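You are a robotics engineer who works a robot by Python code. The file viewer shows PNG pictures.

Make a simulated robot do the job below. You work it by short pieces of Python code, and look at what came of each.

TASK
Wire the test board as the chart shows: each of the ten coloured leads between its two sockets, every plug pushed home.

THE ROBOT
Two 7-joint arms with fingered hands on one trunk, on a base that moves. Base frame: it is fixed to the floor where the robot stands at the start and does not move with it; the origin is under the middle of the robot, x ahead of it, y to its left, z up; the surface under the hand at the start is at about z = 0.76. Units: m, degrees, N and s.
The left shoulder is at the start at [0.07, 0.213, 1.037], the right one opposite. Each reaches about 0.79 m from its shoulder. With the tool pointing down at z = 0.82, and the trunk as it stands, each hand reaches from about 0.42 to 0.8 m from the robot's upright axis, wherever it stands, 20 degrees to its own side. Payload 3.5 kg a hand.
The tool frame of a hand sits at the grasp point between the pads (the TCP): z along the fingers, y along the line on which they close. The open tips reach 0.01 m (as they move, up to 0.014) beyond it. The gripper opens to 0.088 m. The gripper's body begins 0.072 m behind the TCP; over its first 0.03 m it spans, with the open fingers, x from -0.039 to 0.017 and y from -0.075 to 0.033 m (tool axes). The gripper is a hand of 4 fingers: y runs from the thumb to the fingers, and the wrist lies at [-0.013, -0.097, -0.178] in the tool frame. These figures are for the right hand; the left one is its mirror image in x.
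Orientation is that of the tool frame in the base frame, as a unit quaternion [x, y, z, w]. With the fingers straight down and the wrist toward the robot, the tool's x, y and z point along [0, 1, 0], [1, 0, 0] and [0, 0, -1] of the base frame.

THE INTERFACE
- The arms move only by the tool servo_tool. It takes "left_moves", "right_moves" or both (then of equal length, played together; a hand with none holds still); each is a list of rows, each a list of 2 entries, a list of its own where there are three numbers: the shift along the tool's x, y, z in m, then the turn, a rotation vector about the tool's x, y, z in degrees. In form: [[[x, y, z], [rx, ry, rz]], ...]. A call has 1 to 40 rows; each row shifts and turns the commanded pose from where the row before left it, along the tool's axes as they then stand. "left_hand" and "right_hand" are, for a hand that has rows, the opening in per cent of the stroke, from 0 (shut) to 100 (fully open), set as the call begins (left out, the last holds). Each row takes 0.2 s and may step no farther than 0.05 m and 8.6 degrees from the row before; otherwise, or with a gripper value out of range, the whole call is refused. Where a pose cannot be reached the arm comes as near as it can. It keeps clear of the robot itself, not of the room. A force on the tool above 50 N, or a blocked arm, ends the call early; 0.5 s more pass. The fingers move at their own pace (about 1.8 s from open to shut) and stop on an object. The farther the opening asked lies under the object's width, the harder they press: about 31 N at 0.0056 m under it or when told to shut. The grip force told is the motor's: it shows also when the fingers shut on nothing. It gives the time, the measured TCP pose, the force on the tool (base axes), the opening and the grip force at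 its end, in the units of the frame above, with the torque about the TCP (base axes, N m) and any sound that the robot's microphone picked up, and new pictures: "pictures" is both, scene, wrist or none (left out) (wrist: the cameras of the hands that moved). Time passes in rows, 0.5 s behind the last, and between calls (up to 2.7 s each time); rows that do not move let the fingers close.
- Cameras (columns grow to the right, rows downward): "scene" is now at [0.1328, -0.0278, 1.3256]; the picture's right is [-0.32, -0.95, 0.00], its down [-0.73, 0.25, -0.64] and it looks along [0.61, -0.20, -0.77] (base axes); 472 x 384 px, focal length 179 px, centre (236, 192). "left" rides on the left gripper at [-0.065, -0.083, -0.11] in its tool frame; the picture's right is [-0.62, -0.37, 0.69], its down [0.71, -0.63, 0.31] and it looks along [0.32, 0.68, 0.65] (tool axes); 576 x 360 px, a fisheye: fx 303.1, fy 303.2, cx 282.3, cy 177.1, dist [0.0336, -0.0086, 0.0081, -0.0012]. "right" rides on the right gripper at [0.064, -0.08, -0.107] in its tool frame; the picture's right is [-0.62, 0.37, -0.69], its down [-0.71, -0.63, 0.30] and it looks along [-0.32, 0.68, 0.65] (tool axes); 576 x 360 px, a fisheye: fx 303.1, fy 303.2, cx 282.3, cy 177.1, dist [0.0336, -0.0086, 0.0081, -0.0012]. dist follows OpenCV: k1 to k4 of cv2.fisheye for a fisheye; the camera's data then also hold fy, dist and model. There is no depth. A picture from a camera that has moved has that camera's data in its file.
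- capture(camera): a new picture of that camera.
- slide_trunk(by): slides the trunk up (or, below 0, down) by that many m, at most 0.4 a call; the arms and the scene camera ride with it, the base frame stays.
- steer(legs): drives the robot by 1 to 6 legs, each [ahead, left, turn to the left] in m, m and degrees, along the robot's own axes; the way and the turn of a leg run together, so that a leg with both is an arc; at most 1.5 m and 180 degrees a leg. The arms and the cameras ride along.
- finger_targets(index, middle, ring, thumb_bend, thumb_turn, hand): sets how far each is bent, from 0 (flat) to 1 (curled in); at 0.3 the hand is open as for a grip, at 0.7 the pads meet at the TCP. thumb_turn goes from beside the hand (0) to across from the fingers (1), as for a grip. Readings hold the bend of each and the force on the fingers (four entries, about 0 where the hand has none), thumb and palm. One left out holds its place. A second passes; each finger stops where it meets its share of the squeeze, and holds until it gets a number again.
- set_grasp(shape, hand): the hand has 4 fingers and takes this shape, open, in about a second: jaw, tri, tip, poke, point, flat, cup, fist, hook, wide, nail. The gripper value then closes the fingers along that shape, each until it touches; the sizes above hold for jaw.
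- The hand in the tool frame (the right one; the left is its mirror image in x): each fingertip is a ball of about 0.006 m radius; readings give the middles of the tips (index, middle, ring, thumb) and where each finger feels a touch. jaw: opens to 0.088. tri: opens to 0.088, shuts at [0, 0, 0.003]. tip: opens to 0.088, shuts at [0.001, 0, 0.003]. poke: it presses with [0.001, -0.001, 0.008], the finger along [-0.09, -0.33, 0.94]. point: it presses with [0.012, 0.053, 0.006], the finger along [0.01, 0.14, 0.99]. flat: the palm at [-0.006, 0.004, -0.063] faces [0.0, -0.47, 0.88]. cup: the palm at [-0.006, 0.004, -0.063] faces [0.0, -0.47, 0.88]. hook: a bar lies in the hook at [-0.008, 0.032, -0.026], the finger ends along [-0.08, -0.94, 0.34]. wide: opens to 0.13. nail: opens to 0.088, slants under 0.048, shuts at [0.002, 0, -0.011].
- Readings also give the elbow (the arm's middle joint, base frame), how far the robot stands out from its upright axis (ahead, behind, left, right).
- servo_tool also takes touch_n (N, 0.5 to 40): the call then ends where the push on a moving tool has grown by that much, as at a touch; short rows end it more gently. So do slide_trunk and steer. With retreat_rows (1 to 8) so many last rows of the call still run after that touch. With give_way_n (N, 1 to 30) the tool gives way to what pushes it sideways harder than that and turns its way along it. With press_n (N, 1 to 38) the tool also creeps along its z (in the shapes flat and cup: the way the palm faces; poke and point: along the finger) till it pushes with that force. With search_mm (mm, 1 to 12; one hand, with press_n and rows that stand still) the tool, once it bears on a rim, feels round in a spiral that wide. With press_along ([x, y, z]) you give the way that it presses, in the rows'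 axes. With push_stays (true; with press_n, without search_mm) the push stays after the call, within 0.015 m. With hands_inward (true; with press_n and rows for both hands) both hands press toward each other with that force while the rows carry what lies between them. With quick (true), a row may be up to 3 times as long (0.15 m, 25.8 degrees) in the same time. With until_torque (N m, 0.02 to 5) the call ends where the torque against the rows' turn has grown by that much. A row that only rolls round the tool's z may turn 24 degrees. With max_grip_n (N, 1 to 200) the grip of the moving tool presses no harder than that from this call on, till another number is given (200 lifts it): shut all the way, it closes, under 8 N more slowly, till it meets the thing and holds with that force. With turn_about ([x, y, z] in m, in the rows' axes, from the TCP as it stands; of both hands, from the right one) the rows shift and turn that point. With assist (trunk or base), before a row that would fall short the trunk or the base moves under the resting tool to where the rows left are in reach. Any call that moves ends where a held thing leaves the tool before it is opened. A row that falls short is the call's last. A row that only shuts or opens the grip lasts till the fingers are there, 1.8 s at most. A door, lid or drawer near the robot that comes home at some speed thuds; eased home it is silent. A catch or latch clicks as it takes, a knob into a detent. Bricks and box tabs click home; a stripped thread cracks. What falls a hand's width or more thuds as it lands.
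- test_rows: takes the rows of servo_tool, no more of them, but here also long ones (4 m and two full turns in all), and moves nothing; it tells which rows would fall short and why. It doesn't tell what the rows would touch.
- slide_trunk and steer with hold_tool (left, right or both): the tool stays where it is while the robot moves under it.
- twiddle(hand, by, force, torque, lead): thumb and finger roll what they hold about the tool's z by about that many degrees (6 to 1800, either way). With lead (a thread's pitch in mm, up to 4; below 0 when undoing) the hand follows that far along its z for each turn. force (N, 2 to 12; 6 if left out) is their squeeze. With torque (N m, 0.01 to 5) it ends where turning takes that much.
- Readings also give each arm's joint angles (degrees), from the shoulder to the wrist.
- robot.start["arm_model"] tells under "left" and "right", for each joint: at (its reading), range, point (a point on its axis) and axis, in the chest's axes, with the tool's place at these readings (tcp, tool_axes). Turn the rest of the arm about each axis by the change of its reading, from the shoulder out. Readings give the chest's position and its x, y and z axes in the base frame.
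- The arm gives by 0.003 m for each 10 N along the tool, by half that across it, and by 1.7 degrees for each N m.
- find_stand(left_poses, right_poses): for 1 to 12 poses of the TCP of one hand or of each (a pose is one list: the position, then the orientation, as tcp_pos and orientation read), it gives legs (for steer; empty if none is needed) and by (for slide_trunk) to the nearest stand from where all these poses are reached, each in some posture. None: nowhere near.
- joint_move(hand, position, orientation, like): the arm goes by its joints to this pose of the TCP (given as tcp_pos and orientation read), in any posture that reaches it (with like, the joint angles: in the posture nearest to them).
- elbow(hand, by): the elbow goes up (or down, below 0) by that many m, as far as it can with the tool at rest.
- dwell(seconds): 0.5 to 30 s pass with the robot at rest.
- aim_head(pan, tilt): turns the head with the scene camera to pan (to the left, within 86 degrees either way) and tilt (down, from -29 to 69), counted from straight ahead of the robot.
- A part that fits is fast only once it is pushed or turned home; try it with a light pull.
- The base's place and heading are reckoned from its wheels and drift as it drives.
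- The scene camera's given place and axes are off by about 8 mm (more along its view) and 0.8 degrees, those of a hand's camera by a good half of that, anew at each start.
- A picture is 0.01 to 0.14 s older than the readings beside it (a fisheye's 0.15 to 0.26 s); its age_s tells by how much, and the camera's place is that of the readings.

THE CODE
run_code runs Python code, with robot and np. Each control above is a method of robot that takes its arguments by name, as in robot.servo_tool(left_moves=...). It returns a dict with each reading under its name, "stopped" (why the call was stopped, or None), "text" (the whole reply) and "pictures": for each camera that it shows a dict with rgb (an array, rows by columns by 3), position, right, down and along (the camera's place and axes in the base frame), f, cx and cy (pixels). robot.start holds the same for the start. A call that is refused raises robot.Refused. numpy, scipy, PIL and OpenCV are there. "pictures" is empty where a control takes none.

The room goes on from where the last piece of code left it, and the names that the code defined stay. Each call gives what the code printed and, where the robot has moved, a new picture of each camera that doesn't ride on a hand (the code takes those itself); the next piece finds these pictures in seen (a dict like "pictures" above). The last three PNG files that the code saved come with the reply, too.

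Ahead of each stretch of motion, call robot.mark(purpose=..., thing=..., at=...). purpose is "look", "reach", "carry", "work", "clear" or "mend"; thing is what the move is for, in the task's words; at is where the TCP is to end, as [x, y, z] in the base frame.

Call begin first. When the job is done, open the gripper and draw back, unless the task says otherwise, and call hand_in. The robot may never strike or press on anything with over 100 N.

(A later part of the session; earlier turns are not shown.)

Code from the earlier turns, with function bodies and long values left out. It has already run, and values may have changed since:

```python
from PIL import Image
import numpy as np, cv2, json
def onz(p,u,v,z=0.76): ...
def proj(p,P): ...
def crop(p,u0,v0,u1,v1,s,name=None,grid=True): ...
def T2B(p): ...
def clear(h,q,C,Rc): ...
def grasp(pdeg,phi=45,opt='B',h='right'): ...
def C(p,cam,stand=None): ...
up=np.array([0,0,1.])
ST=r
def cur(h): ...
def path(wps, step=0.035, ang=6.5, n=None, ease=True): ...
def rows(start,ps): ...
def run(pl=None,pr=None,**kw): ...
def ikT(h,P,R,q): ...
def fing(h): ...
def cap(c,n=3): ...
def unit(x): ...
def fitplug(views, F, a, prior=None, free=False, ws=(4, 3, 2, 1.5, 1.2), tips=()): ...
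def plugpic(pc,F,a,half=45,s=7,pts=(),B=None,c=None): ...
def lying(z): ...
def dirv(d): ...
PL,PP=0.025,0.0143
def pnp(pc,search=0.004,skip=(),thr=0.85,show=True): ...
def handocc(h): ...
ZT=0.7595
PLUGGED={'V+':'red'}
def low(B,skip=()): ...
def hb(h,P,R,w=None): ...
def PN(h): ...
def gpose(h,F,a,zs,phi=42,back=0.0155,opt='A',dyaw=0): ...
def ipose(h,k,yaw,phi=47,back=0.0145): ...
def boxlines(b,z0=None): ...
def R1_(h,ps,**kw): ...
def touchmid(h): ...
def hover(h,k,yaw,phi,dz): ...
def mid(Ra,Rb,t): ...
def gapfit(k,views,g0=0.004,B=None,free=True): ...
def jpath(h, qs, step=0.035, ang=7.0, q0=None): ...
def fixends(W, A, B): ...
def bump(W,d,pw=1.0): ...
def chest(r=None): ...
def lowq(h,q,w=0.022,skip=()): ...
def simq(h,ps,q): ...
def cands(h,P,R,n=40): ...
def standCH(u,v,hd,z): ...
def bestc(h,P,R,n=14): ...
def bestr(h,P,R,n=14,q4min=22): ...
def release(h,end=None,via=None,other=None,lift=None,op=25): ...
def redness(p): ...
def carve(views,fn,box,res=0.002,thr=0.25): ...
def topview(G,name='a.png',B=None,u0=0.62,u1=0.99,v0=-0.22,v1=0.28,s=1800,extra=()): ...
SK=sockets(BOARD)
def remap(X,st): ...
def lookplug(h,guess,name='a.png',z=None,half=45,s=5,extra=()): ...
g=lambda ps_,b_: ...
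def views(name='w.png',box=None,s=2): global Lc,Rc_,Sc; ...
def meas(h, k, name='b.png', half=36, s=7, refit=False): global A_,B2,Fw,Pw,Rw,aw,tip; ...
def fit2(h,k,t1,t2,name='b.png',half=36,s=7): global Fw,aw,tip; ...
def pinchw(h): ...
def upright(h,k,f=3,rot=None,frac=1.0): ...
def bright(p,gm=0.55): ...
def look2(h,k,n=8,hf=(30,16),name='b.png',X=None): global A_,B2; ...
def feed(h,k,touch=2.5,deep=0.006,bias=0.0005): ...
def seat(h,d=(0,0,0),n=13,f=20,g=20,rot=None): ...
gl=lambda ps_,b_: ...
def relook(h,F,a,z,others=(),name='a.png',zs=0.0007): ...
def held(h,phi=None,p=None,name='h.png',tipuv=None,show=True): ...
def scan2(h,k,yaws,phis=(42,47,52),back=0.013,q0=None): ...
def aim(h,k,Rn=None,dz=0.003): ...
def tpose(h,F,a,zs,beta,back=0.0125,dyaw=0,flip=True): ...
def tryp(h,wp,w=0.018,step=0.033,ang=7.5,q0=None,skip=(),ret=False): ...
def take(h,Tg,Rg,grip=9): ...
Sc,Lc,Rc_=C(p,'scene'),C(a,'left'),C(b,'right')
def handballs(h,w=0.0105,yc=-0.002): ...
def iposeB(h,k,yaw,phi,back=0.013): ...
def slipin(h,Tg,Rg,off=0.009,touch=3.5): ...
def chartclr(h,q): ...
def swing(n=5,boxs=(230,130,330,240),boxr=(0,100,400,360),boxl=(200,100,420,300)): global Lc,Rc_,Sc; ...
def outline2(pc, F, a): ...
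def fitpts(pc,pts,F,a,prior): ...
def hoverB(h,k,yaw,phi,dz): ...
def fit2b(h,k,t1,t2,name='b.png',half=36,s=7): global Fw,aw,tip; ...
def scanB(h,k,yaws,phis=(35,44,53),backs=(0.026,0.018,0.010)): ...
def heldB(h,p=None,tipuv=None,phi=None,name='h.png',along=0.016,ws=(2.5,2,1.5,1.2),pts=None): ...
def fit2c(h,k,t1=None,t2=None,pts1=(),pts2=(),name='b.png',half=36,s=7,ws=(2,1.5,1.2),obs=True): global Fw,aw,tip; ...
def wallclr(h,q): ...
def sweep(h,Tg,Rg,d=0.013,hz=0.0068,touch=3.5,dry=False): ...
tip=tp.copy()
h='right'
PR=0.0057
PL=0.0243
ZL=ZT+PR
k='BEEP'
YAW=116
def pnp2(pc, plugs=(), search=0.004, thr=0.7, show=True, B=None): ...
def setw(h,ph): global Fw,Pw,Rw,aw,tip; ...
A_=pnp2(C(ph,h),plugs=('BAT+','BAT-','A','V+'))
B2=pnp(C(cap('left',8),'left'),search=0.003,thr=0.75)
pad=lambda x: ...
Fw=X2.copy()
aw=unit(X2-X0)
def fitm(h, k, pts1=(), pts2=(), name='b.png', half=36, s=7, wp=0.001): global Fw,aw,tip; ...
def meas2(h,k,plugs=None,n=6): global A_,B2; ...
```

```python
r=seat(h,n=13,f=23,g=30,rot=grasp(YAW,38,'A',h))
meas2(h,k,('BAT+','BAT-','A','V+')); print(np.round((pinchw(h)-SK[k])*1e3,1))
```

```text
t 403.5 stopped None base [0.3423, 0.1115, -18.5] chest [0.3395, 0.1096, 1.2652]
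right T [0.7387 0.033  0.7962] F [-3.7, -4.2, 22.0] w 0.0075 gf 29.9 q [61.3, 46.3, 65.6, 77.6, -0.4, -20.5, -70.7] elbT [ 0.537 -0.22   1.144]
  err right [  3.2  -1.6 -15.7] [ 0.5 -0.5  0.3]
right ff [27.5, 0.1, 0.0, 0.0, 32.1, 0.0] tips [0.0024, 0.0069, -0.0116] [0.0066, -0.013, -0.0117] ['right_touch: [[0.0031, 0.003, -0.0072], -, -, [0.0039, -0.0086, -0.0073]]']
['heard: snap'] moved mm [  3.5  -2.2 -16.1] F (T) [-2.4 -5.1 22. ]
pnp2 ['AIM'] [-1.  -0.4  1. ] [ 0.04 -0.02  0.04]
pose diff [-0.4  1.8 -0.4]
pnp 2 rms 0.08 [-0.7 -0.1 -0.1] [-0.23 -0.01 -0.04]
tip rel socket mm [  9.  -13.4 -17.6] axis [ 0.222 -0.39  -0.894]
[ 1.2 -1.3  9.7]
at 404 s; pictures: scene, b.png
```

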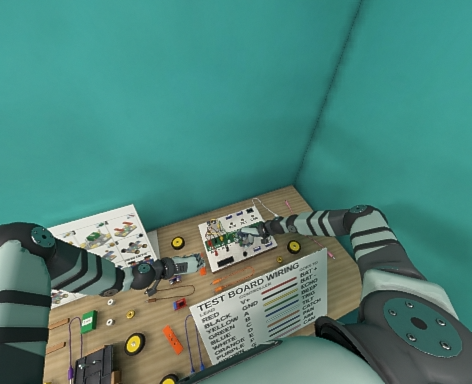

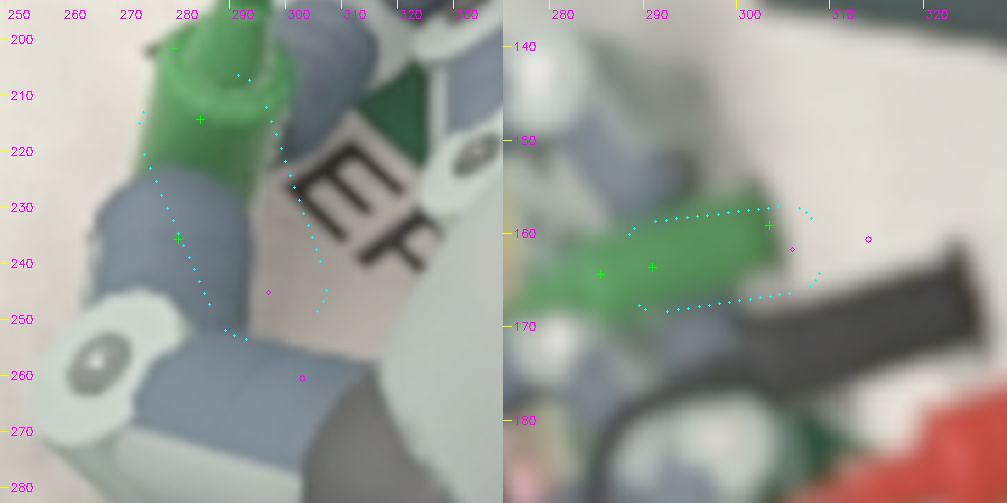

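```python
PLUGGED['BEEP']='green'; P0_=dict(PLUGGED)
def tab(h,k,grip,yaws):
    t=''
    for yaw in yaws:
        m=(9,'')
        if grip=='B': Ps=[iposeB(h,k,yaw,ph,bk) for ph,bk in ((38,0.036),(48,0.026),(52,0.014))]
        else: Ps=[ipose(h,k,yaw,ph,bk) for ph,bk in ((34,0.038),(40,0.027),(43,0.015))]
        for P_,R_ in Ps:
            L_=low(hb(h,P_,R_,0.012),('table','board',k)); n=min(L_,key=lambda x:L_[x][0])
            if L_[n][0]<m[0]: m=(L_[n][0],n,L_[n][1])
        t+=' %d:%s %d(%d)|'%(yaw,m[1],m[0]*1e3,m[2])
    print(k,h[0],grip,t)
tab('left','TRIG','A',(-10,-25,-40,-55,-70)); tab('left','TRIG','B',(-50,-65,-80,-95)); tab('right','TRIG','B',(30,45,60,75,90,110))
PLUGGED['TRIG']='x'
for ks in (('C',),('D','TILT'),('E','CATCH'),('F','PAN'),('G','AIM'),('H','CAM')):
    for k_ in ks:
        tab('right',k_,'B',(45,60,75,90,105,120,135)); tab('right',k_,'A',(10,25,40,55,70))
    for k_ in ks: PLUGGED[k_]='x'
PLUGGED=dict(P0_)
```

```text
TRIG l A  -10:GND 6(9)| -25:GND 9(9)| -40:V+ 6(9)| -55:V+ 12(9)| -70:sonar 8(17)|
TRIG l B  -50:V+ 8(4)| -65:V+ 14(22)| -80:sonar 10(26)| -95:sonar 3(26)|
TRIG r B  30:GND 2(5)| 45:ECHO 1(38)| 60:ECHO -3(44)| 75:ECHO -4(8)| 90:ECHO -2(8)| 110:sonar -9(44)|
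C r B  45:BEEP 4(5)| 60:BEEP 7(22)| 75:BEEP 9(22)| 90:BEEP 11(19)| 105:BEEP 13(17)| 120:B 13(24)| 135:B 10(24)|
C r A  10:B -1(26)| 25:B 4(25)| 40:BEEP 0(9)| 55:BEEP 4(31)| 70:BEEP 6(29)|
D r B  45:C 7(16)| 60:BEEP 11(19)| 75:BEEP 13(17)| 90:BEEP 15(17)| 105:C 16(24)| 120:C 13(24)| 135:C 10(24)|
D r A  10:C -1(26)| 25:BEEP 4(31)| 40:BEEP 6(29)| 55:BEEP 9(29)| 70:C 14(24)|
TILT r B  45:sTILT 9(26)| 60:sTILT 4(26)| 75:sTILT 0(26)| 90:sTILT -1(26)| 105:sTILT -1(26)| 120:sTILT -9(44)| 135:sTILT -10(44)|
TILT r A  10:mCAM 15(17)| 25:sTILT 10(17)| 40:sTILT 4(17)| 55:sTILT -1(17)| 70:sTILT -5(17)|
E r B  45:D 7(16)| 60:D 12(16)| 75:D 16(15)| 90:D 19(15)| 105:D 16(24)| 120:D 13(24)| 135:TILT 0(11)|
E r A  10:D -1(26)| 25:D 4(25)| 40:D 9(24)| 55:D 11(24)| 70:D 14(24)|
CATCH r B  45:sCATCH 4(19)| 60:sCATCH 3(19)| 75:sCATCH 1(17)| 90:sCATCH 0(17)| 105:sCATCH 2(17)| 120:sCATCH 5(17)| 135:sCATCH 10(17)|
CATCH r A  10:sCATCH 10(29)| 25:sCATCH 6(29)| 40:sCATCH 4(28)| 55:sCATCH 3(28)| 70:sCATCH 3(28)|
F r B  45:CATCH 4(5)| 60:CATCH 4(5)| 75:CATCH 7(4)| 90:CATCH 16(2)| 105:E 16(24)| 120:E 13(24)| 135:E 10(24)|
F r A  10:E -1(26)| 25:E 4(25)| 40:E 9(24)| 55:E 11(24)| 70:CATCH 11(9)|
PAN r B  45:D 6(4)| 60:TILT -2(11)| 75:TILT -8(11)| 90:TILT -1(7)| 105:sPAN -1(26)| 120:sPAN -9(44)| 135:sPAN -10(44)|
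PAN r A  10:CATCH -6(12)| 25:C 9(9)| 40:TILT 4(22)| 55:sPAN 0(17)| 70:sPAN -4(17)|
G r B  45:CATCH 4(5)| 60:CATCH 7(22)| 75:CATCH 9(22)| 90:CATCH 11(19)| 105:CATCH 13(17)| 120:F 13(24)| 135:F 10(24)|
G r A  10:F -1(26)| 25:F 4(25)| 40:CATCH 0(9)| 55:CATCH 4(31)| 70:CATCH 6(29)|
AIM r B  45:sAIM 4(19)| 60:CATCH -2(11)| 75:CATCH -8(11)| 90:CATCH -1(7)| 105:CATCH 0(7)| 120:CATCH 4(5)| 135:F -1(11)|
AIM r A  10:sAIM 10(29)| 25:sAIM 6(29)| 40:sAIM 4(28)| 55:sAIM 3(28)| 70:sAIM 3(28)|
H r B  45:G 7(16)| 60:CATCH 11(19)| 75:CATCH 13(17)| 90:CATCH 15(17)| 105:G 16(24)| 120:G 13(24)| 135:G 10(24)|
H r A  10:G -1(26)| 25:CATCH 4(31)| 40:CATCH 6(29)| 55:CATCH 9(29)| 70:G 14(24)|
CAM r B  45:mCAM 6(25)| 60:mCAM 4(25)| 75:mCAM 3(25)| 90:mCAM 3(25)| 105:mCAM 0(44)| 120:mCAM 0(44)| 135:mCAM 0(44)|
CAM r A  10:G 6(9)| 25:mCAM 4(17)| 40:mCAM 0(17)| 55:mCAM 0(17)| 70:mCAM 0(17)|
at 404 s; pictures: none, as the robot has not moved
```

```python
Pl,Rl=cur('left'); print(Pl,ST['left_joint angles'],chest()[0])
Rb=grasp(180,40,'A','left'); Pb=np.array([0.425,0.335,0.84])
for q in cands('left',Pb,Rb,30): print(np.round(q),{k:round(v,3) for k,v in clear('left',q,*chest()).items()})
ps,Q=tryp('left',[(Pl,Rl),(np.array([0.66,0.31,0.90]),mid(Rl,Rb,0.25)),(np.array([0.52,0.36,0.89]),mid(Rl,Rb,0.7)),(Pb,Rb)],ret=True)
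for q in Q[::2]: print(np.round(q))
print(robot.test_rows(left_moves=rows(cur('left'),ps))['text'])
Sc=C(cap('scene'),'scene'); crop(Sc,130,280,260,384,7,name='a.png')
```

```text
[0.72053702 0.2231346  0.8735    ] [96.3, 13.0, 6.6, 105.5, -48.6, 9.2, -154.2] [0.29648524 0.198416   1.2652    ]
[  27.   59.  107.  117.   60.   -9. -122.] {'chart': 0.047, 'sheet': 0.268, 'rwall': 0.727, 'bwall': 0.372}
[ 84.  -3. -21. 117. -59. -10. -88.] {'chart': 0.047, 'sheet': 0.268, 'rwall': 0.727, 'bwall': 0.268}
[  79.   48.   34.  120.   16.  -16. -110.] {'chart': 0.047, 'sheet': 0.269, 'rwall': 0.727, 'bwall': 0.348}
[ 87.   8. -11. 118. -43. -13. -92.] {'chart': 0.047, 'sheet': 0.269, 'rwall': 0.727, 'bwall': 0.267}
[ 75. -18. -39. 114. -81.  -3. -84.] {'chart': 0.047, 'sheet': 0.262, 'rwall': 0.689, 'bwall': 0.291}
[  68.   55.   51.  119.   29.  -15. -114.] {'chart': 0.047, 'sheet': 0.269, 'rwall': 0.727, 'bwall': 0.378}
[  88.   26.    5.  119.  -18.  -16. -100.] {'chart': 0.047, 'sheet': 0.269, 'rwall': 0.727, 'bwall': 0.287}
[  37.   60.   94.  118.   53.  -11. -120.] {'chart': 0.047, 'sheet': 0.269, 'rwall': 0.727, 'bwall': 0.373}
14 rows {'chart': 0.047} {} end [ 88.  17.  -3. 119. -31. -15. -96.] lim [ 58.  38. 135.  17.  36. 100.  20.] dq 7 
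[  99.   15.    5.  108.  -48.    7. -152.]
[ 107.   19.   -2.  116.  -45.   -0. -145.]
[ 111.   20.   -7.  121.  -42.   -6. -136.]
[ 112.   20.  -10.  124.  -39.  -10. -128.]
[ 110.   20.  -12.  127.  -36.  -13. -120.]
[ 104.   19.  -10.  126.  -33.  -15. -110.]
[ 91.  17.  -5. 121. -31. -15. -99.]
every row is in reach
left fingertips at the last pose, as now bent (base frame): [[0.502, 0.186, 0.849], [0.532, 0.199, 0.866], [0.548, 0.198, 0.862], [0.512, 0.22, 0.85]]
at 404 s; pictures: scene, a.png
```

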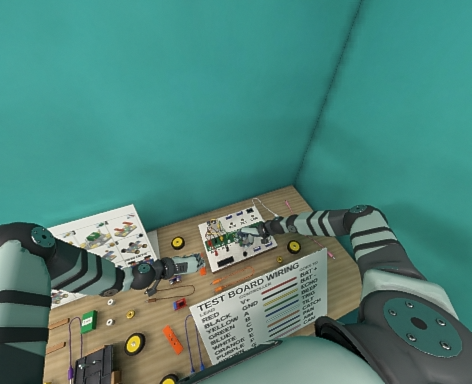

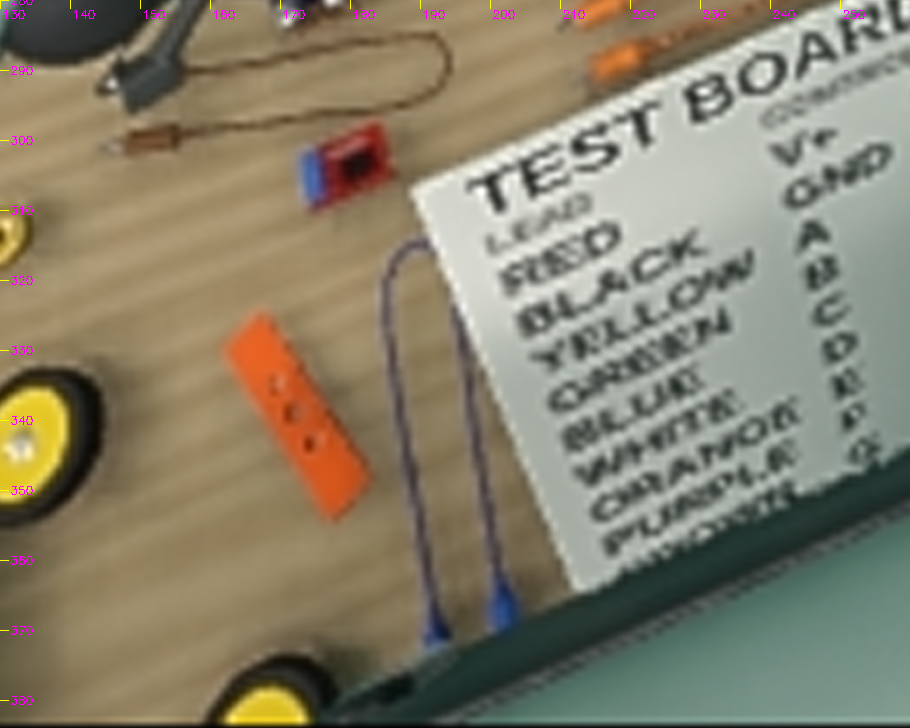

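```python
h='right'; P,R=cur(h); Re=grasp(100,42,'A',h); Pe=np.array([0.765,-0.12,0.885]); via=[(np.array([0.745,-0.02,0.868]),mid(R,Re,0.4))]
P1=P+0.011*up
psr,Q=tryp(h,[(P1,R),(P1-0.012*R[:,2]+0.016*up,R)]+via+[(Pe,Re)],ret=True)
pr_=release(h,end=(Pe,Re),via=via)
Pl,Rl=cur('left'); wl=[(Pl,Rl),(np.array([0.66,0.31,0.90]),mid(Rl,Rb,0.25)),(np.array([0.52,0.36,0.89]),mid(Rl,Rb,0.7)),(Pb,Rb)]
def pad2(a,b):
    n=max(len(a),len(b)); return a+[a[-1]]*(n-len(a)), b+[b[-1]]*(n-len(b))
pl_=path(wl,n=max(15,len(pr_))); pl_,pr_=pad2(pl_,pr_)
robot.mark(purpose='reach',thing='blue lead (right hand draws clear)',at=list(T2B(Pb)))
r=run(pl=pl_,pr=pr_,right_hand=25)
views('a.png',box=(190,190,310,275))
```

```text
7 rows {'chart': 0.035} {'BEEP': 0.008} end [ 69.  66.  68.  79.   3. -31. -61.] lim [100.  72.  79.  55.  79.  84. 102.] dq 5 
t 404.3 stopped None base [0.3424, 0.1115, -18.5] chest [0.3427, 0.1078, 1.2661]
right T [0.739  0.0325 0.7977] F [0.6, -2.4, 4.6] w 0.0052 gf 30.1 q [61.9, 47.0, 65.2, 79.2, -0.3, -19.4, -70.8] elbT [ 0.535 -0.223  1.152]
  err right [ 0.3 -0.5 -7.7] [-0.4  0.1 -0.1]
right ff [25.5, 0.1, 0.0, 0.1, 24.8, 0.1] tips [0.0032, 0.0065, -0.0111] [0.0059, -0.0131, -0.0104] ['right_touch: [[0.0032, 0.0027, -0.006], -, -, [0.004, -0.0093, -0.0068]]']
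t 408.8 stopped None base [0.3423, 0.1115, -18.5] chest [0.342, 0.1094, 1.2677]
left T [0.424  0.3341 0.8396] F [-0.8, 0.6, 0.6] w 0.0228 gf 0.1 q [87.7, 16.3, -3.5, 119.3, -31.8, -14.1, -96.7] elbT [0.661 0.481 1.229]
right T [ 0.7611 -0.1164  0.8831] F [-0.2, -0.4, 0.8] w 0.0214 gf 0.1 q [69.5, 67.2, 68.2, 81.2, 3.3, -29.3, -61.7] elbT [ 0.469 -0.284  1.208]
  err left [-1.  -0.9 -0.4] [-0.3 -0.1 -0. ]
  err right [-3.9  3.6 -1.9] [-0.1  0.2 -0. ]
at 409 s; pictures: scene, a.png
```

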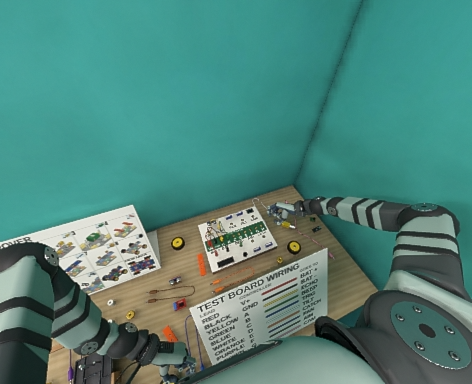

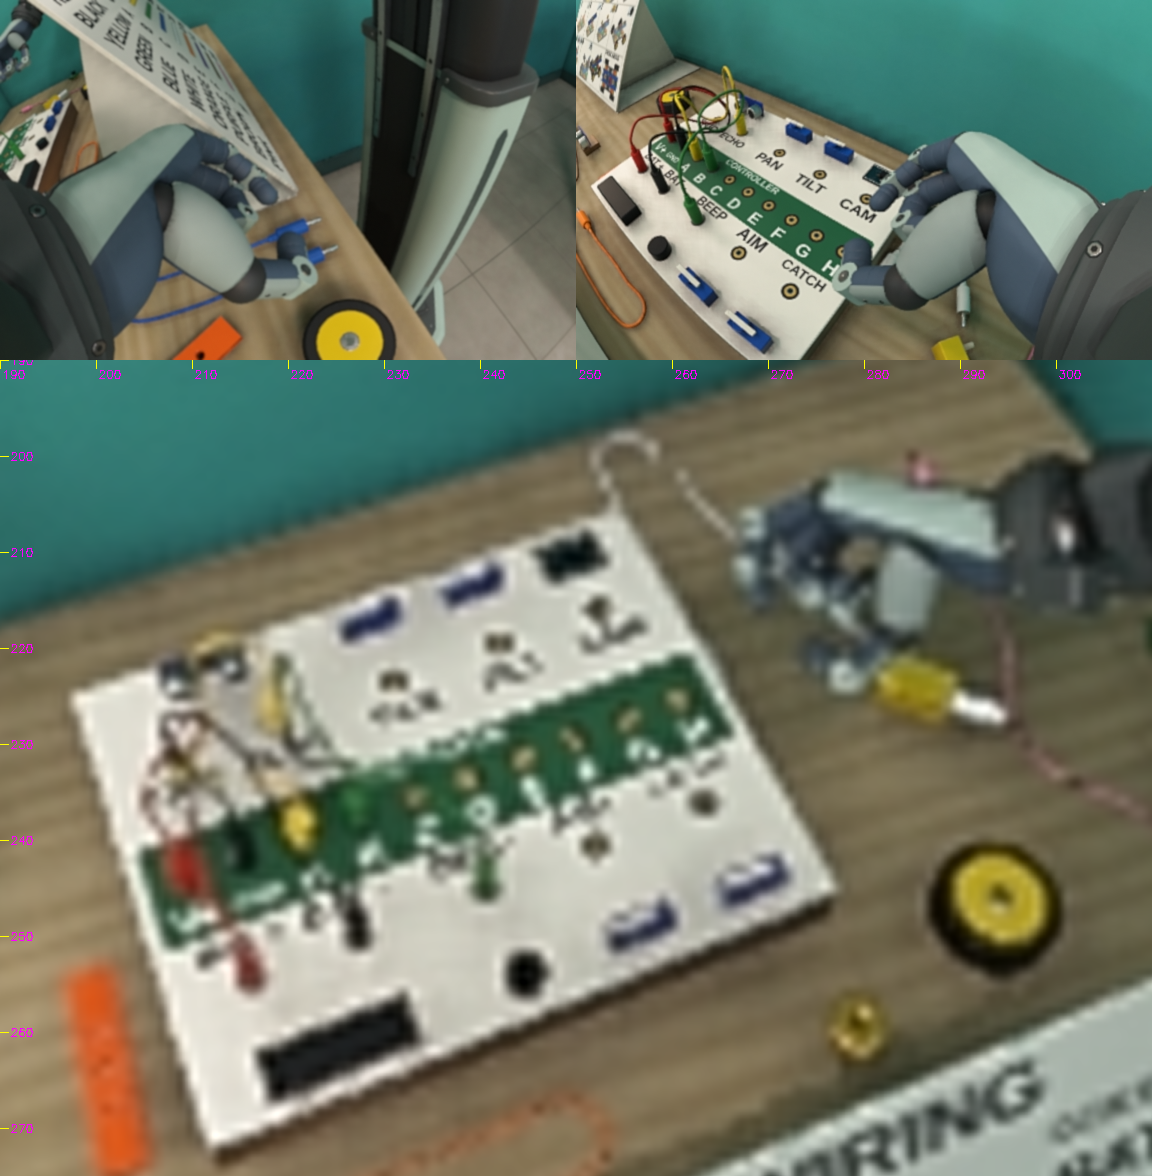

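```python
h='left'; pc=Lc
crop(pc,230,180,410,360,5,name='b.png')
G=[]
for (f,e) in (((306,225),(281,232)),((324,254),(300,262))):
    F=onz(pc,*f,ZL); E=onz(pc,*e,ZL); print(F,E,np.linalg.norm(F-E)); G.append((F,unit(F-E)))
out,pc=lookplug(h,G)
print('wheel',onz(pc,350,340,ZT+0.026),[np.round(onz(pc,*x,ZT+0.022),3) for x in ((304,340),(350,299),(396,340))])
print('edge',onz(pc,330,200,ZT),onz(pc,410,310,ZT),'chart corner',onz(pc,297,195,ZT),'strip',onz(pc,222,318,ZT+0.005),onz(pc,241,340,ZT+0.005))
```

```text
[0.39979964 0.29010471 0.7652    ] [0.42080331 0.28717131 0.7652    ] 0.021207525984212258
[0.39864501 0.32111917 0.7652    ] [0.41780878 0.31924547 0.7652    ] 0.019255152516155196
[0.4    0.2891 0.7652] yaw -178.8 [(13, 13)]
[0.4003 0.3191 0.7652] yaw -179.0 [(11, 11)]
wheel [0.41506862 0.39220037 0.7855    ] [array([0.439, 0.379, 0.782]), array([0.402, 0.367, 0.782]), array([0.39 , 0.405, 0.782])]
edge [0.36833317 0.27163837 0.7595    ] [0.36351446 0.38884907 0.7595    ] chart corner [0.39215333 0.25218053 0.7595    ] strip [0.48629896 0.33808849 0.7645    ] [0.47819888 0.35861827 0.7645    ]
at 409 s; pictures: b.png, a.png
```

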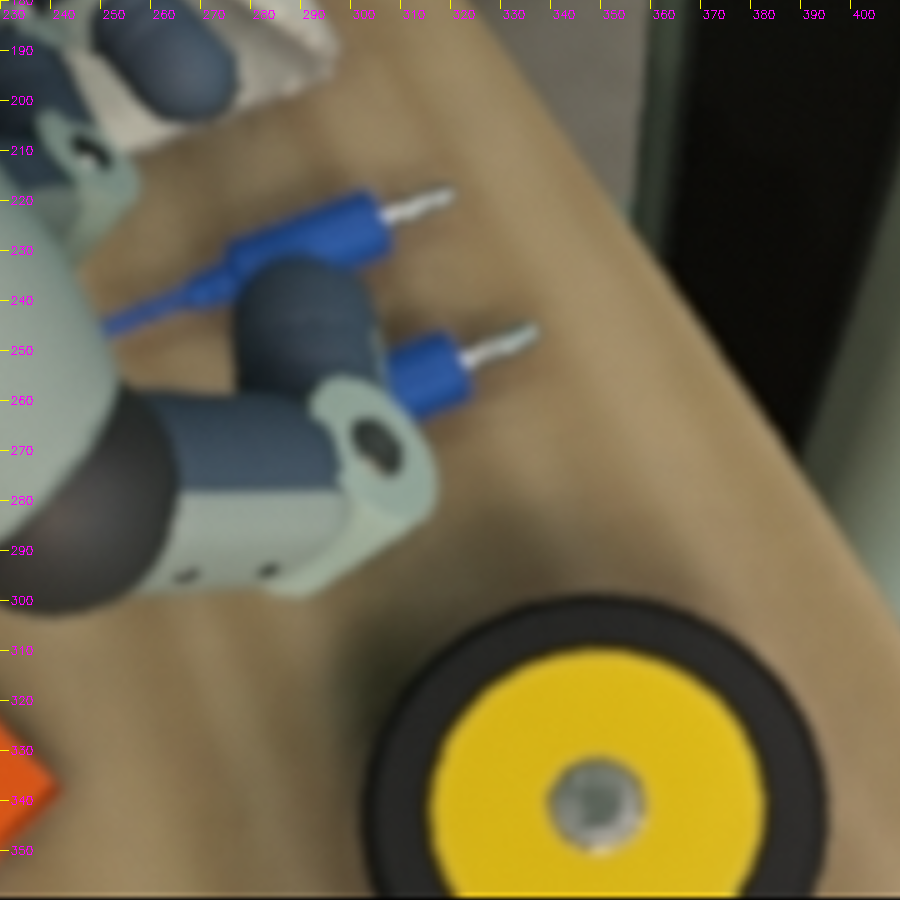

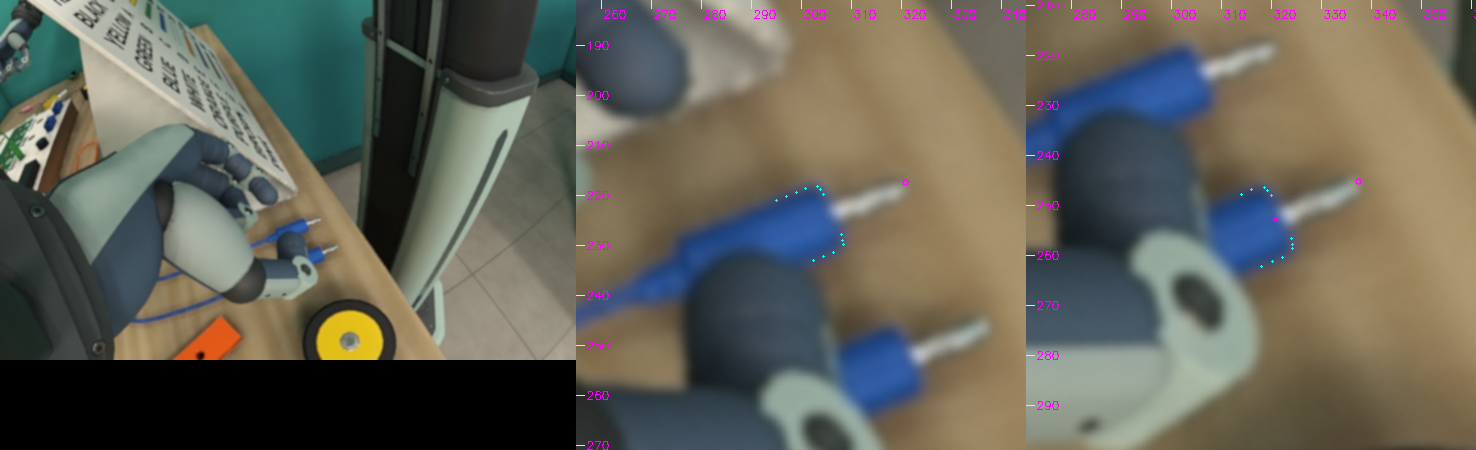

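```python
def dplug(Bs,F,a):
    s=(Bs[:,:3]-F)@a; rr=np.linalg.norm(Bs[:,:3]-F-np.outer(s,a),axis=1); o=[]
    for s0,s1,r_ in ((-PL,0,PR),(0,PP,0.0017),(-PL-0.0085,-PL,0.003)):
        d=np.stack([rr-r_,np.maximum(s0-s,s-s1)],1); o.append(np.linalg.norm(np.maximum(d,0),axis=1)+np.minimum(d.max(1),0))
    o=np.min(o,0)-Bs[:,3]; return o.min(),int(o.argmin())
def dcyl(Bs,c,r_,z):
    d=np.stack([np.linalg.norm(Bs[:,:2]-c,axis=1)-r_,Bs[:,2]-z],1); o=np.linalg.norm(np.maximum(d,0),axis=1)+np.minimum(d.max(1),0)-Bs[:,3]; return o.min(),int(o.argmin())
(F2,a2),(F1,a1)=out
for w in (0.022,0.017):
  for be in (42,30,20):
    for dy in (-30,-20,0,20):
        t=''
        for off in (0,0.004):
            Tg,Rg=gpose(h,F1,a1,ZT,phi=be,back=0.0145,opt='A',dyaw=dy); Tg=Tg-off*Rg[:,1]; Bs=hb(h,Tg,Rg,w)
            t+='| twin %.0f(%d) wheel %.0f(%d) table %.0f(%d) '%(*np.array(dplug(Bs,F2,a2))*[1e3,1],*np.array(dcyl(Bs,np.array([0.415,0.392]),0.03,0.786))*[1e3,1],(Bs[:,2]-Bs[:,3]-ZT).min()*1e3,(Bs[:,2]-Bs[:,3]).argmin())
        print(w,be,dy,np.round(Rg[:,1],2),t)
```

```text
0.022 42 -30 [-0.48 -0.88  0.  ] | twin -6(26) wheel 9(17) table -3(44) | twin -5(26) wheel 6(17) table -3(44) 
0.022 42 -20 [-0.32 -0.95  0.  ] | twin -6(26) wheel 5(17) table -3(44) | twin -5(26) wheel 1(17) table -3(44) 
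0.022 42 0 [ 0.02 -1.    0.  ] | twin -6(26) wheel 1(17) table -3(44) | twin -5(26) wheel -3(17) table -3(44) 
0.022 42 20 [ 0.36 -0.93 -0.  ] | twin -2(26) wheel -3(20) table -3(44) | twin 0(26) wheel -7(20) table -3(44) 
0.022 30 -30 [-0.48 -0.88  0.  ] | twin -5(26) wheel 9(17) table -1(17) | twin -3(26) wheel 6(17) table -1(17) 
0.022 30 -20 [-0.32 -0.95  0.  ] | twin -5(26) wheel 4(17) table -1(17) | twin -4(26) wheel 1(17) table -1(17) 
0.022 30 0 [ 0.02 -1.    0.  ] | twin -5(26) wheel 1(17) table -1(17) | twin -4(26) wheel -3(17) table -1(17) 
0.022 30 20 [ 0.36 -0.93  0.  ] | twin -2(25) wheel -1(20) table -1(17) | twin -1(26) wheel -3(20) table -1(17) 
0.022 20 -30 [-0.48 -0.88  0.  ] | twin -4(26) wheel 8(17) table -1(17) | twin -2(26) wheel 6(17) table -1(17) 
0.022 20 -20 [-0.32 -0.95  0.  ] | twin -4(26) wheel 4(17) table -1(17) | twin -3(26) wheel 1(17) table -1(17) 
0.022 20 0 [ 0.02 -1.    0.  ] | twin -4(26) wheel 1(17) table -1(17) | twin -3(26) wheel -3(17) table -1(17) 
0.022 20 20 [ 0.36 -0.93  0.  ] | twin -2(25) wheel 1(19) table -1(17) | twin -1(26) wheel -2(19) table -1(17) 
0.017 42 -30 [-0.48 -0.88  0.  ] | twin -6(44) wheel 10(17) table -3(44) | twin -4(38) wheel 8(17) table -3(44) 
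0.017 42 -20 [-0.32 -0.95  0.  ] | twin -6(26) wheel 7(17) table -3(44) | twin -4(26) wheel 3(17) table -3(44) 
0.017 42 0 [ 0.02 -1.    0.  ] | twin -5(26) wheel 3(17) table -3(44) | twin -3(26) wheel -1(17) table -3(44) 
0.017 42 20 [ 0.36 -0.93 -0.  ] | twin -1(26) wheel -1(20) table -3(44) | twin 1(26) wheel -5(20) table -3(44) 
0.017 30 -30 [-0.48 -0.88  0.  ] | twin -4(26) wheel 10(17) table -1(17) | twin -3(44) wheel 8(17) table -1(17) 
0.017 30 -20 [-0.32 -0.95  0.  ] | twin -4(26) wheel 7(17) table -1(17) | twin -3(26) wheel 3(17) table -1(17) 
0.017 30 0 [ 0.02 -1.    0.  ] | twin -4(26) wheel 3(17) table -1(17) | twin -2(26) wheel -1(17) table -1(17) 
0.017 30 20 [ 0.36 -0.93  0.  ] | twin -1(26) wheel 1(20) table -1(17) | twin 0(26) wheel -2(20) table -1(17) 
0.017 20 -30 [-0.48 -0.88  0.  ] | twin -3(26) wheel 10(17) table -1(17) | twin -1(26) wheel 7(17) table -1(17) 
0.017 20 -20 [-0.32 -0.95  0.  ] | twin -4(26) wheel 6(17) table -1(17) | twin -2(26) wheel 3(17) table -1(17) 
0.017 20 0 [ 0.02 -1.    0.  ] | twin -4(26) wheel 3(17) table -1(17) | twin -2(26) wheel -1(17) table -1(17) 
0.017 20 20 [ 0.36 -0.93  0.  ] | twin -1(26) wheel 4(19) table -1(17) | twin 0(26) wheel 0(19) table -1(17)
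at 409 s; pictures: none, as the robot has not moved
```

```python
for w in (0.018,):
  for be in (30,22,15):
    for dy in (20,28,35):
        t=''
        for bk,off in ((0.0145,0),(0.0145,0.002),(0.017,0.002)):
            Tg,Rg=gpose(h,F1,a1,ZT,phi=be,back=bk,opt='A',dyaw=dy); Tg=Tg-off*Rg[:,1]; Bs=hb(h,Tg,Rg,w)
            t+='| twin %.1f(%d) wheel %.1f(%d) '%(*np.array(dplug(Bs,F2,a2))*[1e3,1],*np.array(dcyl(Bs,np.array([0.415,0.392]),0.03,0.786))*[1e3,1])
        q,e=ikT(h,Tg,Rg,np.array(ST['left_joint angles'])); print(w,be,dy,t,round(clear(h,q,*chest())['chart'],3),np.round(q),round(e,4))
for yaw in (-25,-45,-55,-65):
    t=''
    for ph,bk in ((15,0.036),(22,0.036),(30,0.028),(36,0.016)):
        P_,R_=ipose(h,'TRIG',yaw,ph,bk); L_=low(hb(h,P_,R_,0.012),('TRIG',)); m=min(L_,key=lambda x:L_[x][0]); t+=' | %d: %s %.3f (%d)'%(ph,m,*L_[m])
    c,q=bestr(h,*ipose(h,'TRIG',yaw,25,0.034),8); print(yaw,t,'arm %.3f'%c,None if q is None else np.round(q))
```

```text
0.018 30 20 | twin -0.9(26) wheel 0.8(20) | twin -0.5(26) wheel -0.8(20) | twin 0.7(26) wheel -0.6(20)  0.036 [  66.   26.    4.  110.  -42.    5. -102.] 0.0
0.018 30 28 | twin 0.9(26) wheel 0.8(20) | twin 2.2(26) wheel -0.6(20) | twin 2.3(26) wheel -0.8(20)  0.039 [  62.   30.    6.  110.  -46.    8. -102.] 0.0001
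0.018 30 35 | twin 2.8(26) wheel 1.7(20) | twin 3.9(26) wheel 0.5(20) | twin 4.4(26) wheel 0.1(20)  0.042 [  59.   34.    8.  111.  -50.   11. -102.] 0.0
0.018 22 20 | twin -1.4(26) wheel 2.8(20) | twin -0.9(26) wheel 1.2(19) | twin 0.6(26) wheel 0.9(19)  0.035 [  65.   27.    4.  114.  -45.   15. -111.] 0.0
0.018 22 28 | twin 1.0(26) wheel 3.5(20) | twin 1.9(26) wheel 2.2(20) | twin 2.2(26) wheel 1.9(20)  0.038 [  61.   31.    6.  114.  -49.   18. -112.] 0.0
0.018 22 35 | twin 2.5(26) wheel 4.9(20) | twin 3.7(26) wheel 3.8(20) | twin 4.0(26) wheel 3.2(20)  0.04 [  57.   34.    8.  114.  -53.   20. -112.] 0.0
0.018 15 20 | twin -1.9(26) wheel 3.9(19) | twin -1.3(26) wheel 2.2(19) | twin -0.0(26) wheel 1.7(19)  0.034 [  62.   28.    5.  117.  -48.   22. -121.] 0.0
0.018 15 28 | twin 0.9(25) wheel 5.9(20) | twin 1.2(26) wheel 4.6(19) | twin 2.1(26) wheel 3.9(19)  0.036 [  58.   31.    7.  117.  -53.   25. -122.] 0.0001
0.018 15 35 | twin 2.3(26) wheel 7.7(20) | twin 3.5(26) wheel 6.7(20) | twin 3.6(26) wheel 6.0(20)  0.038 [  53.   34.   10.  117.  -58.   27. -123.] 0.0
-25  | 15: V+ 0.001 (9) | 22: V+ 0.006 (9) | 30: V+ 0.007 (9) | 36: V+ 0.005 (9) arm 0.089 [ 42.  20. 103.  62.   7. -14. 149.]
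-45  | 15: wheelB -0.008 (12) | 22: wheelB 0.006 (12) | 30: V+ 0.007 (9) | 36: V+ 0.004 (9) arm 0.039 [ 54.  13.  88.  40.  13. -43. 150.]
-55  | 15: wheelB -0.008 (12) | 22: wheelB 0.006 (12) | 30: V+ 0.011 (31) | 36: board 0.009 (17) arm -1.000 None
-65  | 15: wheelB -0.008 (12) | 22: wheelB 0.006 (12) | 30: V+ 0.014 (29) | 36: board 0.009 (17) arm -1.000 None
at 409 s; pictures: none, as the robot has not moved
```

```python
q0=np.array([96,13,7,105,-49,9,-154.])
for yaw,ph in ((-25,25),(-25,33),(-10,28),(-40,28)):
    P_,R_=ipose(h,'TRIG',yaw,ph,0.034); print(yaw,ph)
    for q in cands(h,P_,R_,30): print('   ',np.round(q),{k:round(v,3) for k,v in clear(h,q,*chest()).items() if v<0.1})
Sc=C(cap('scene'),'scene')
print([np.round(onz(Sc,*x,ZT+0.002),3) for x in ((191.5,367),(185,322),(189,314.5),(196,325),(201,362))])
```

```text
-25 25
    [ 42.  20. 103.  62.   7. -14. 149.] {'sheet': 0.089}
    [  26.  -19. -144.   47.   60.   40.   63.] {'chart': 0.011, 'sheet': 0.089}
    [  71.  -11.  -17.   47.  -59.   32. -119.] {'sheet': 0.082}
    [  70.   -1.    7.   50.  -55.   14. -137.] {'sheet': 0.083}
    [  69.    4.   22.   53.  -49.    5. -148.] {'sheet': 0.086}
    [  63.   13.   46.   58.  -35.   -6. -166.] {'sheet': 0.089}
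    [ 30.  12. 138.  58.  33.  -7. 122.] {'sheet': 0.089}
    [ 51.  20.  81.  62. -10. -14. 166.] {'sheet': 0.089}
    [ 33.  16. 125.  60.  24. -11. 132.] {'sheet': 0.089}
    [  70.  -20.  -38.   48.  -59.   48. -103.] {'chart': 0.1, 'sheet': 0.087}
-25 33
    [ 48.  20.  98.  63.  11. -11. 160.] {'sheet': 0.092}
    [  26.  -21. -145.   51.   56.   49.   69.] {'chart': 0.001, 'sheet': 0.092}
    [  75.  -14.  -20.   51.  -57.   28. -109.] {'sheet': 0.087}
    [  75.   -3.    6.   54.  -49.   11. -129.] {'sheet': 0.087}
    [  66.   15.   53.   62.  -22.   -8. -166.] {'sheet': 0.092}
    [  71.    9.   34.   59.  -35.   -3. -151.] {'sheet': 0.092}
    [ 33.  12. 136.  58.  37.  -2. 130.] {'sheet': 0.092}
    [ 73. -21. -36.  50. -58.  40. -97.] {'sheet': 0.09}
-10 28
    [  72.    4.   27.   65.  -39.   23. -147.] {}
    [ 40.  20.  99.  70.  -6.   5. 158.] {}
    [  78.  -19.  -14.   64.  -44.   47. -107.] {}
    [  77.   -7.    6.   64.  -44.   35. -128.] {}
    [  63.   14.   51.   68.  -30.   13. -167.] {}
    [ 33.  18. 112.  70.   2.   4. 148.] {'chart': 0.098}
    [ 23.  11. 137.  70.  16.   7. 129.] {'chart': 0.083}
-40 28
    [ 49.  14. 104.  46.  27. -32. 140.] {'sheet': 0.053}
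    [  42.   -7. -143.   15.   60.   45.   53.] {'chart': 0.077, 'sheet': 0.053}
    [  56.   -0.   15.   15.  -60.  -19. -127.] {'chart': 0.098, 'sheet': 0.048}
    [ 53.  16.  90.  49.  12. -34. 154.] {'sheet': 0.053}
    [  61.    3.   23.   28.  -54.  -21. -138.] {'sheet': 0.05}
    [ 55.  -3. 132.   4.  59. -30.  98.] {'sheet': 0.05}
    [  39.  -19. -120.   32.   51.   68.   38.] {'chart': 0.023, 'sheet': 0.053}
    [  62.   11.   50.   44.  -30.  -31. -166.] {'sheet': 0.053}
    [  63.    7.   37.   39.  -43.  -27. -153.] {'sheet': 0.053}
    [ 46.   7. 130.  32.  51. -23. 114.] {'sheet': 0.052}
    [ 60. -19. -76.  26. -56.  61. -74.] {'chart': 0.08, 'sheet': 0.052}
[array([0.433, 0.322, 0.762]), array([0.556, 0.319, 0.761]), array([0.572, 0.301, 0.762]), array([0.533, 0.284, 0.762]), array([0.434, 0.291, 0.762])]
at 409 s; pictures: none, as the robot has not moved
```

```python
Tg,Rg=gpose(h,F1,a1,ZT,phi=22,back=0.0145,opt='A',dyaw=27); Tg=Tg-0.001*Rg[:,1]
P,R=cur(h); ps=tryp(h,[(P,R),(Tg+0.04*up,Rg),(Tg+0.02*up,Rg)],step=0.018)
print(robot.test_rows(left_moves=rows(cur('left'),ps+[(Tg,Rg)]))['text'])
robot.mark(purpose='reach',thing='blue plug',at=list(T2B(Tg)))
r=run(pl=ps+[ps[-1]],left_hand=21)
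out,pc=lookplug(h,[(F2,a2),(F1,a1)]); fing(h)
```

```text
7 rows {'chart': 0.036} {} end [  64.   31.    4.  119.  -49.   18. -114.] lim [ 83.  41. 143.  19.  35.  96.  57.] dq 8 
every row is in reach
left fingertips at the last pose, as now bent (base frame): [[0.491, 0.176, 0.765], [0.505, 0.201, 0.788], [0.52, 0.207, 0.79], [0.484, 0.212, 0.766]]
t 410.8 stopped None base [0.3423, 0.1115, -18.5] chest [0.3415, 0.1099, 1.2677]
left T [0.4142 0.3181 0.7771] F [1.0, 0.0, -0.8] w 0.0191 gf 0.1 q [64.7, 31.3, 3.8, 120.4, -48.6, 18.8, -114.5] elbT [0.599 0.551 1.131]
  err left [0.7 0.7 2.2] [ 0.5  0.2 -0.3]
[0.3995 0.2892 0.7652] yaw 179.0 [(30, 30)]
[0.3998 0.3192 0.7652] yaw 177.9 [(16, 16)]
left ff [0.1, 0.0, 0.0, 0.0, 0.0, 0.1] tips [-0.0017, 0.0165, -0.0117] [-0.0026, -0.0163, -0.011] []
at 411 s; pictures: scene, a.png
```

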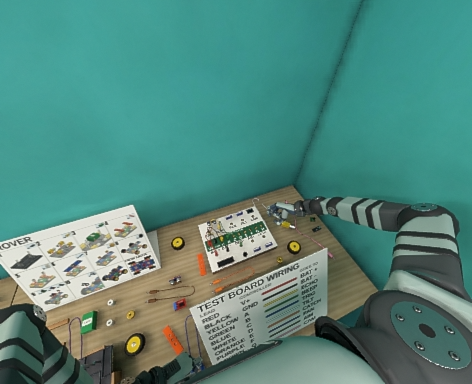

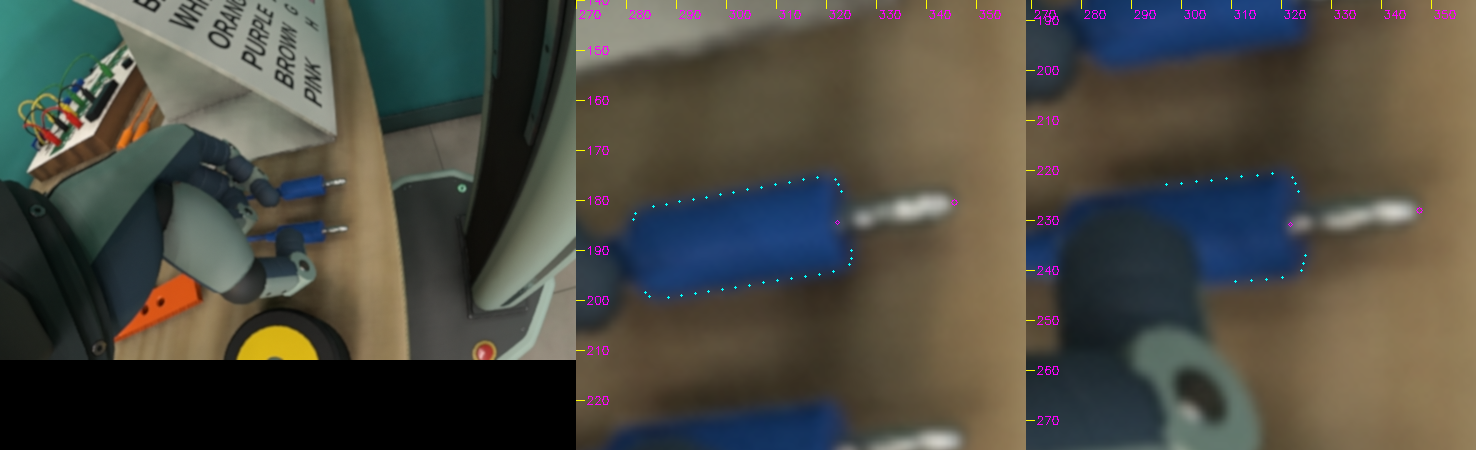

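```python
(F2,a2),(F1,a1)=out
print('wheel near edge',np.round(onz(pc,283,309,ZT+0.018),3),np.round(onz(pc,224,358,ZT+0.02),3),np.round(onz(pc,350,358,ZT+0.02),3))
Tg,Rg=gpose(h,F1,a1,ZT,phi=22,back=0.0145,opt='A',dyaw=28); Tg=Tg-0.003*Rg[:,1]
print(np.round(Tg-cur(h)[0],4))
ok=take(h,Tg,Rg,grip=9)
if ok: held(h,phi=22)
views('a.png')
```

```text
wheel near edge [0.414 0.363 0.778] [0.443 0.389 0.78 ] [0.382 0.386 0.78 ]
[-0.0021  0.0006 -0.0222]
t 412.6 stopped stopped in row 6 (left hand): the force on the tool changed by as much as was asked; the commanded pose now lies on the row's line, as far along as the tool got base [0.3423, 0.1115, -18.5] chest [0.3416, 0.1098, 1.2677]
left T [0.4119 0.3187 0.756 ] F [0.4, 0.5, 0.9] w 0.0191 gf 0.1 q [61.5, 29.8, 5.0, 114.9, -48.2, 16.9, -112.8] elbT [0.595 0.542 1.119]
  err left [-0.2  0.   9.1] [-0.   0.1  0.4]
touch z of pinch 0.7668 vs plan 0.7657
left ff [0.1, 0.1, 0.0, 0.0, 0.8, 0.0] tips [-0.0017, 0.0165, -0.0117] [-0.0023, -0.0156, -0.012] ['left_touch: [-, -, -, [0.0011, -0.0119, -0.0044]]']
t 414.7 stopped None base [0.3423, 0.1115, -18.5] chest [0.3416, 0.1098, 1.2677]
left T [0.4119 0.3195 0.7555] F [-0.2, -0.5, 1.5] w 0.0092 gf 3.8 q [61.5, 29.7, 5.0, 114.7, -48.2, 16.8, -112.7] elbT [0.595 0.542 1.119]
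  err left [ 0.   0.7 -0.5] [0. 0. 0.]
left ff [4.4, 0.0, 0.0, 0.0, 4.4, 0.0] tips [-0.0032, 0.0092, -0.0115] [-0.0032, -0.0125, -0.0129] ['left_touch: [[-0.0018, 0.0057, -0.011], -, -, [-0.0022, -0.0077, -0.0098]]']
phi 32.8 skew -2.6 off 0.1 along 14.1 [(11, 11)]
at 415 s; pictures: scene, h.png, a.png
```

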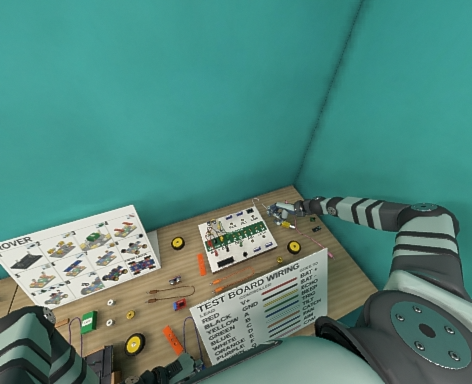

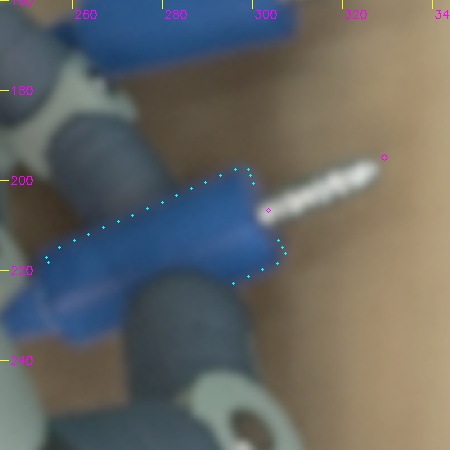

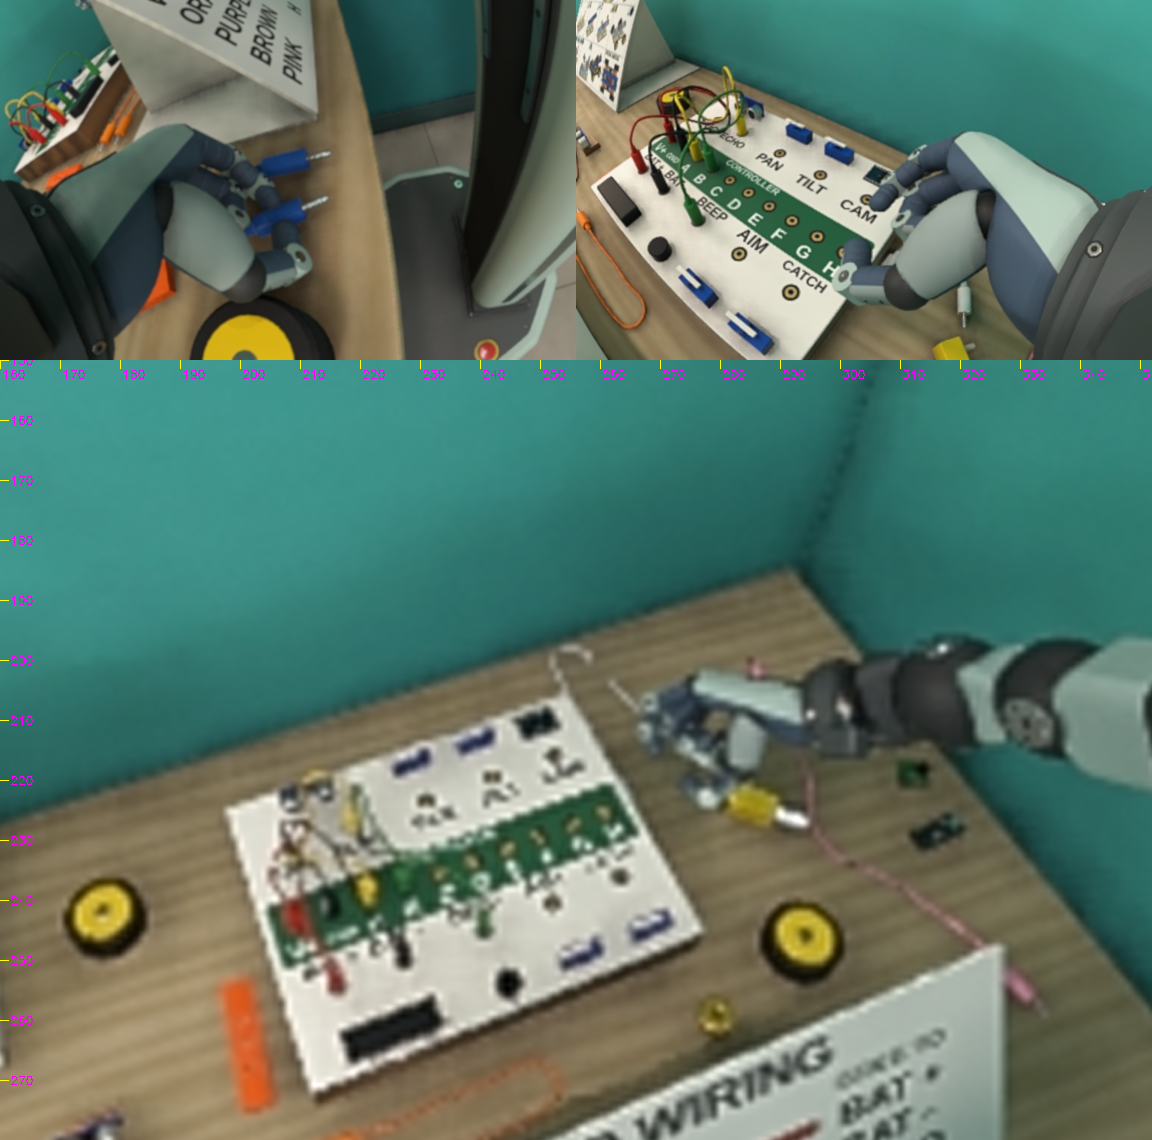

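```python
P,R=cur(h); pc=C(cap(h,6),h); B_=handocc(h)
F,a,q=fitplug([(pc,B_)],F1+np.array([0,-0.003,0]),dirv(193),prior=lying(ZL),ws=(5,4,3,2,1.5,1.2),tips=[(pc,328,197.3)]); b=R.T@a
print(F,np.degrees(np.arctan2(a[1],a[0])),q,'phi %.1f skew %.1f'%(np.degrees(np.arctan2(b[2],abs(b[0]))),np.degrees(np.arcsin(b[1]))))
c=P+R@touchmid(h); print('along',(F-c)@a,'off',F-((F-c)@a)*a-c)
Image.fromarray(plugpic(pc,F,a,50,6,B=B_)).save('a.png')
```

```text
[0.40135517 0.31723512 0.76519853] -166.8986216526785 [(10, 10)] phi 22.1 skew -13.2
along 0.012596060656635735 off [ 0.00027669 -0.00118962 -0.0006929 ]
at 415 s; pictures: a.png
```

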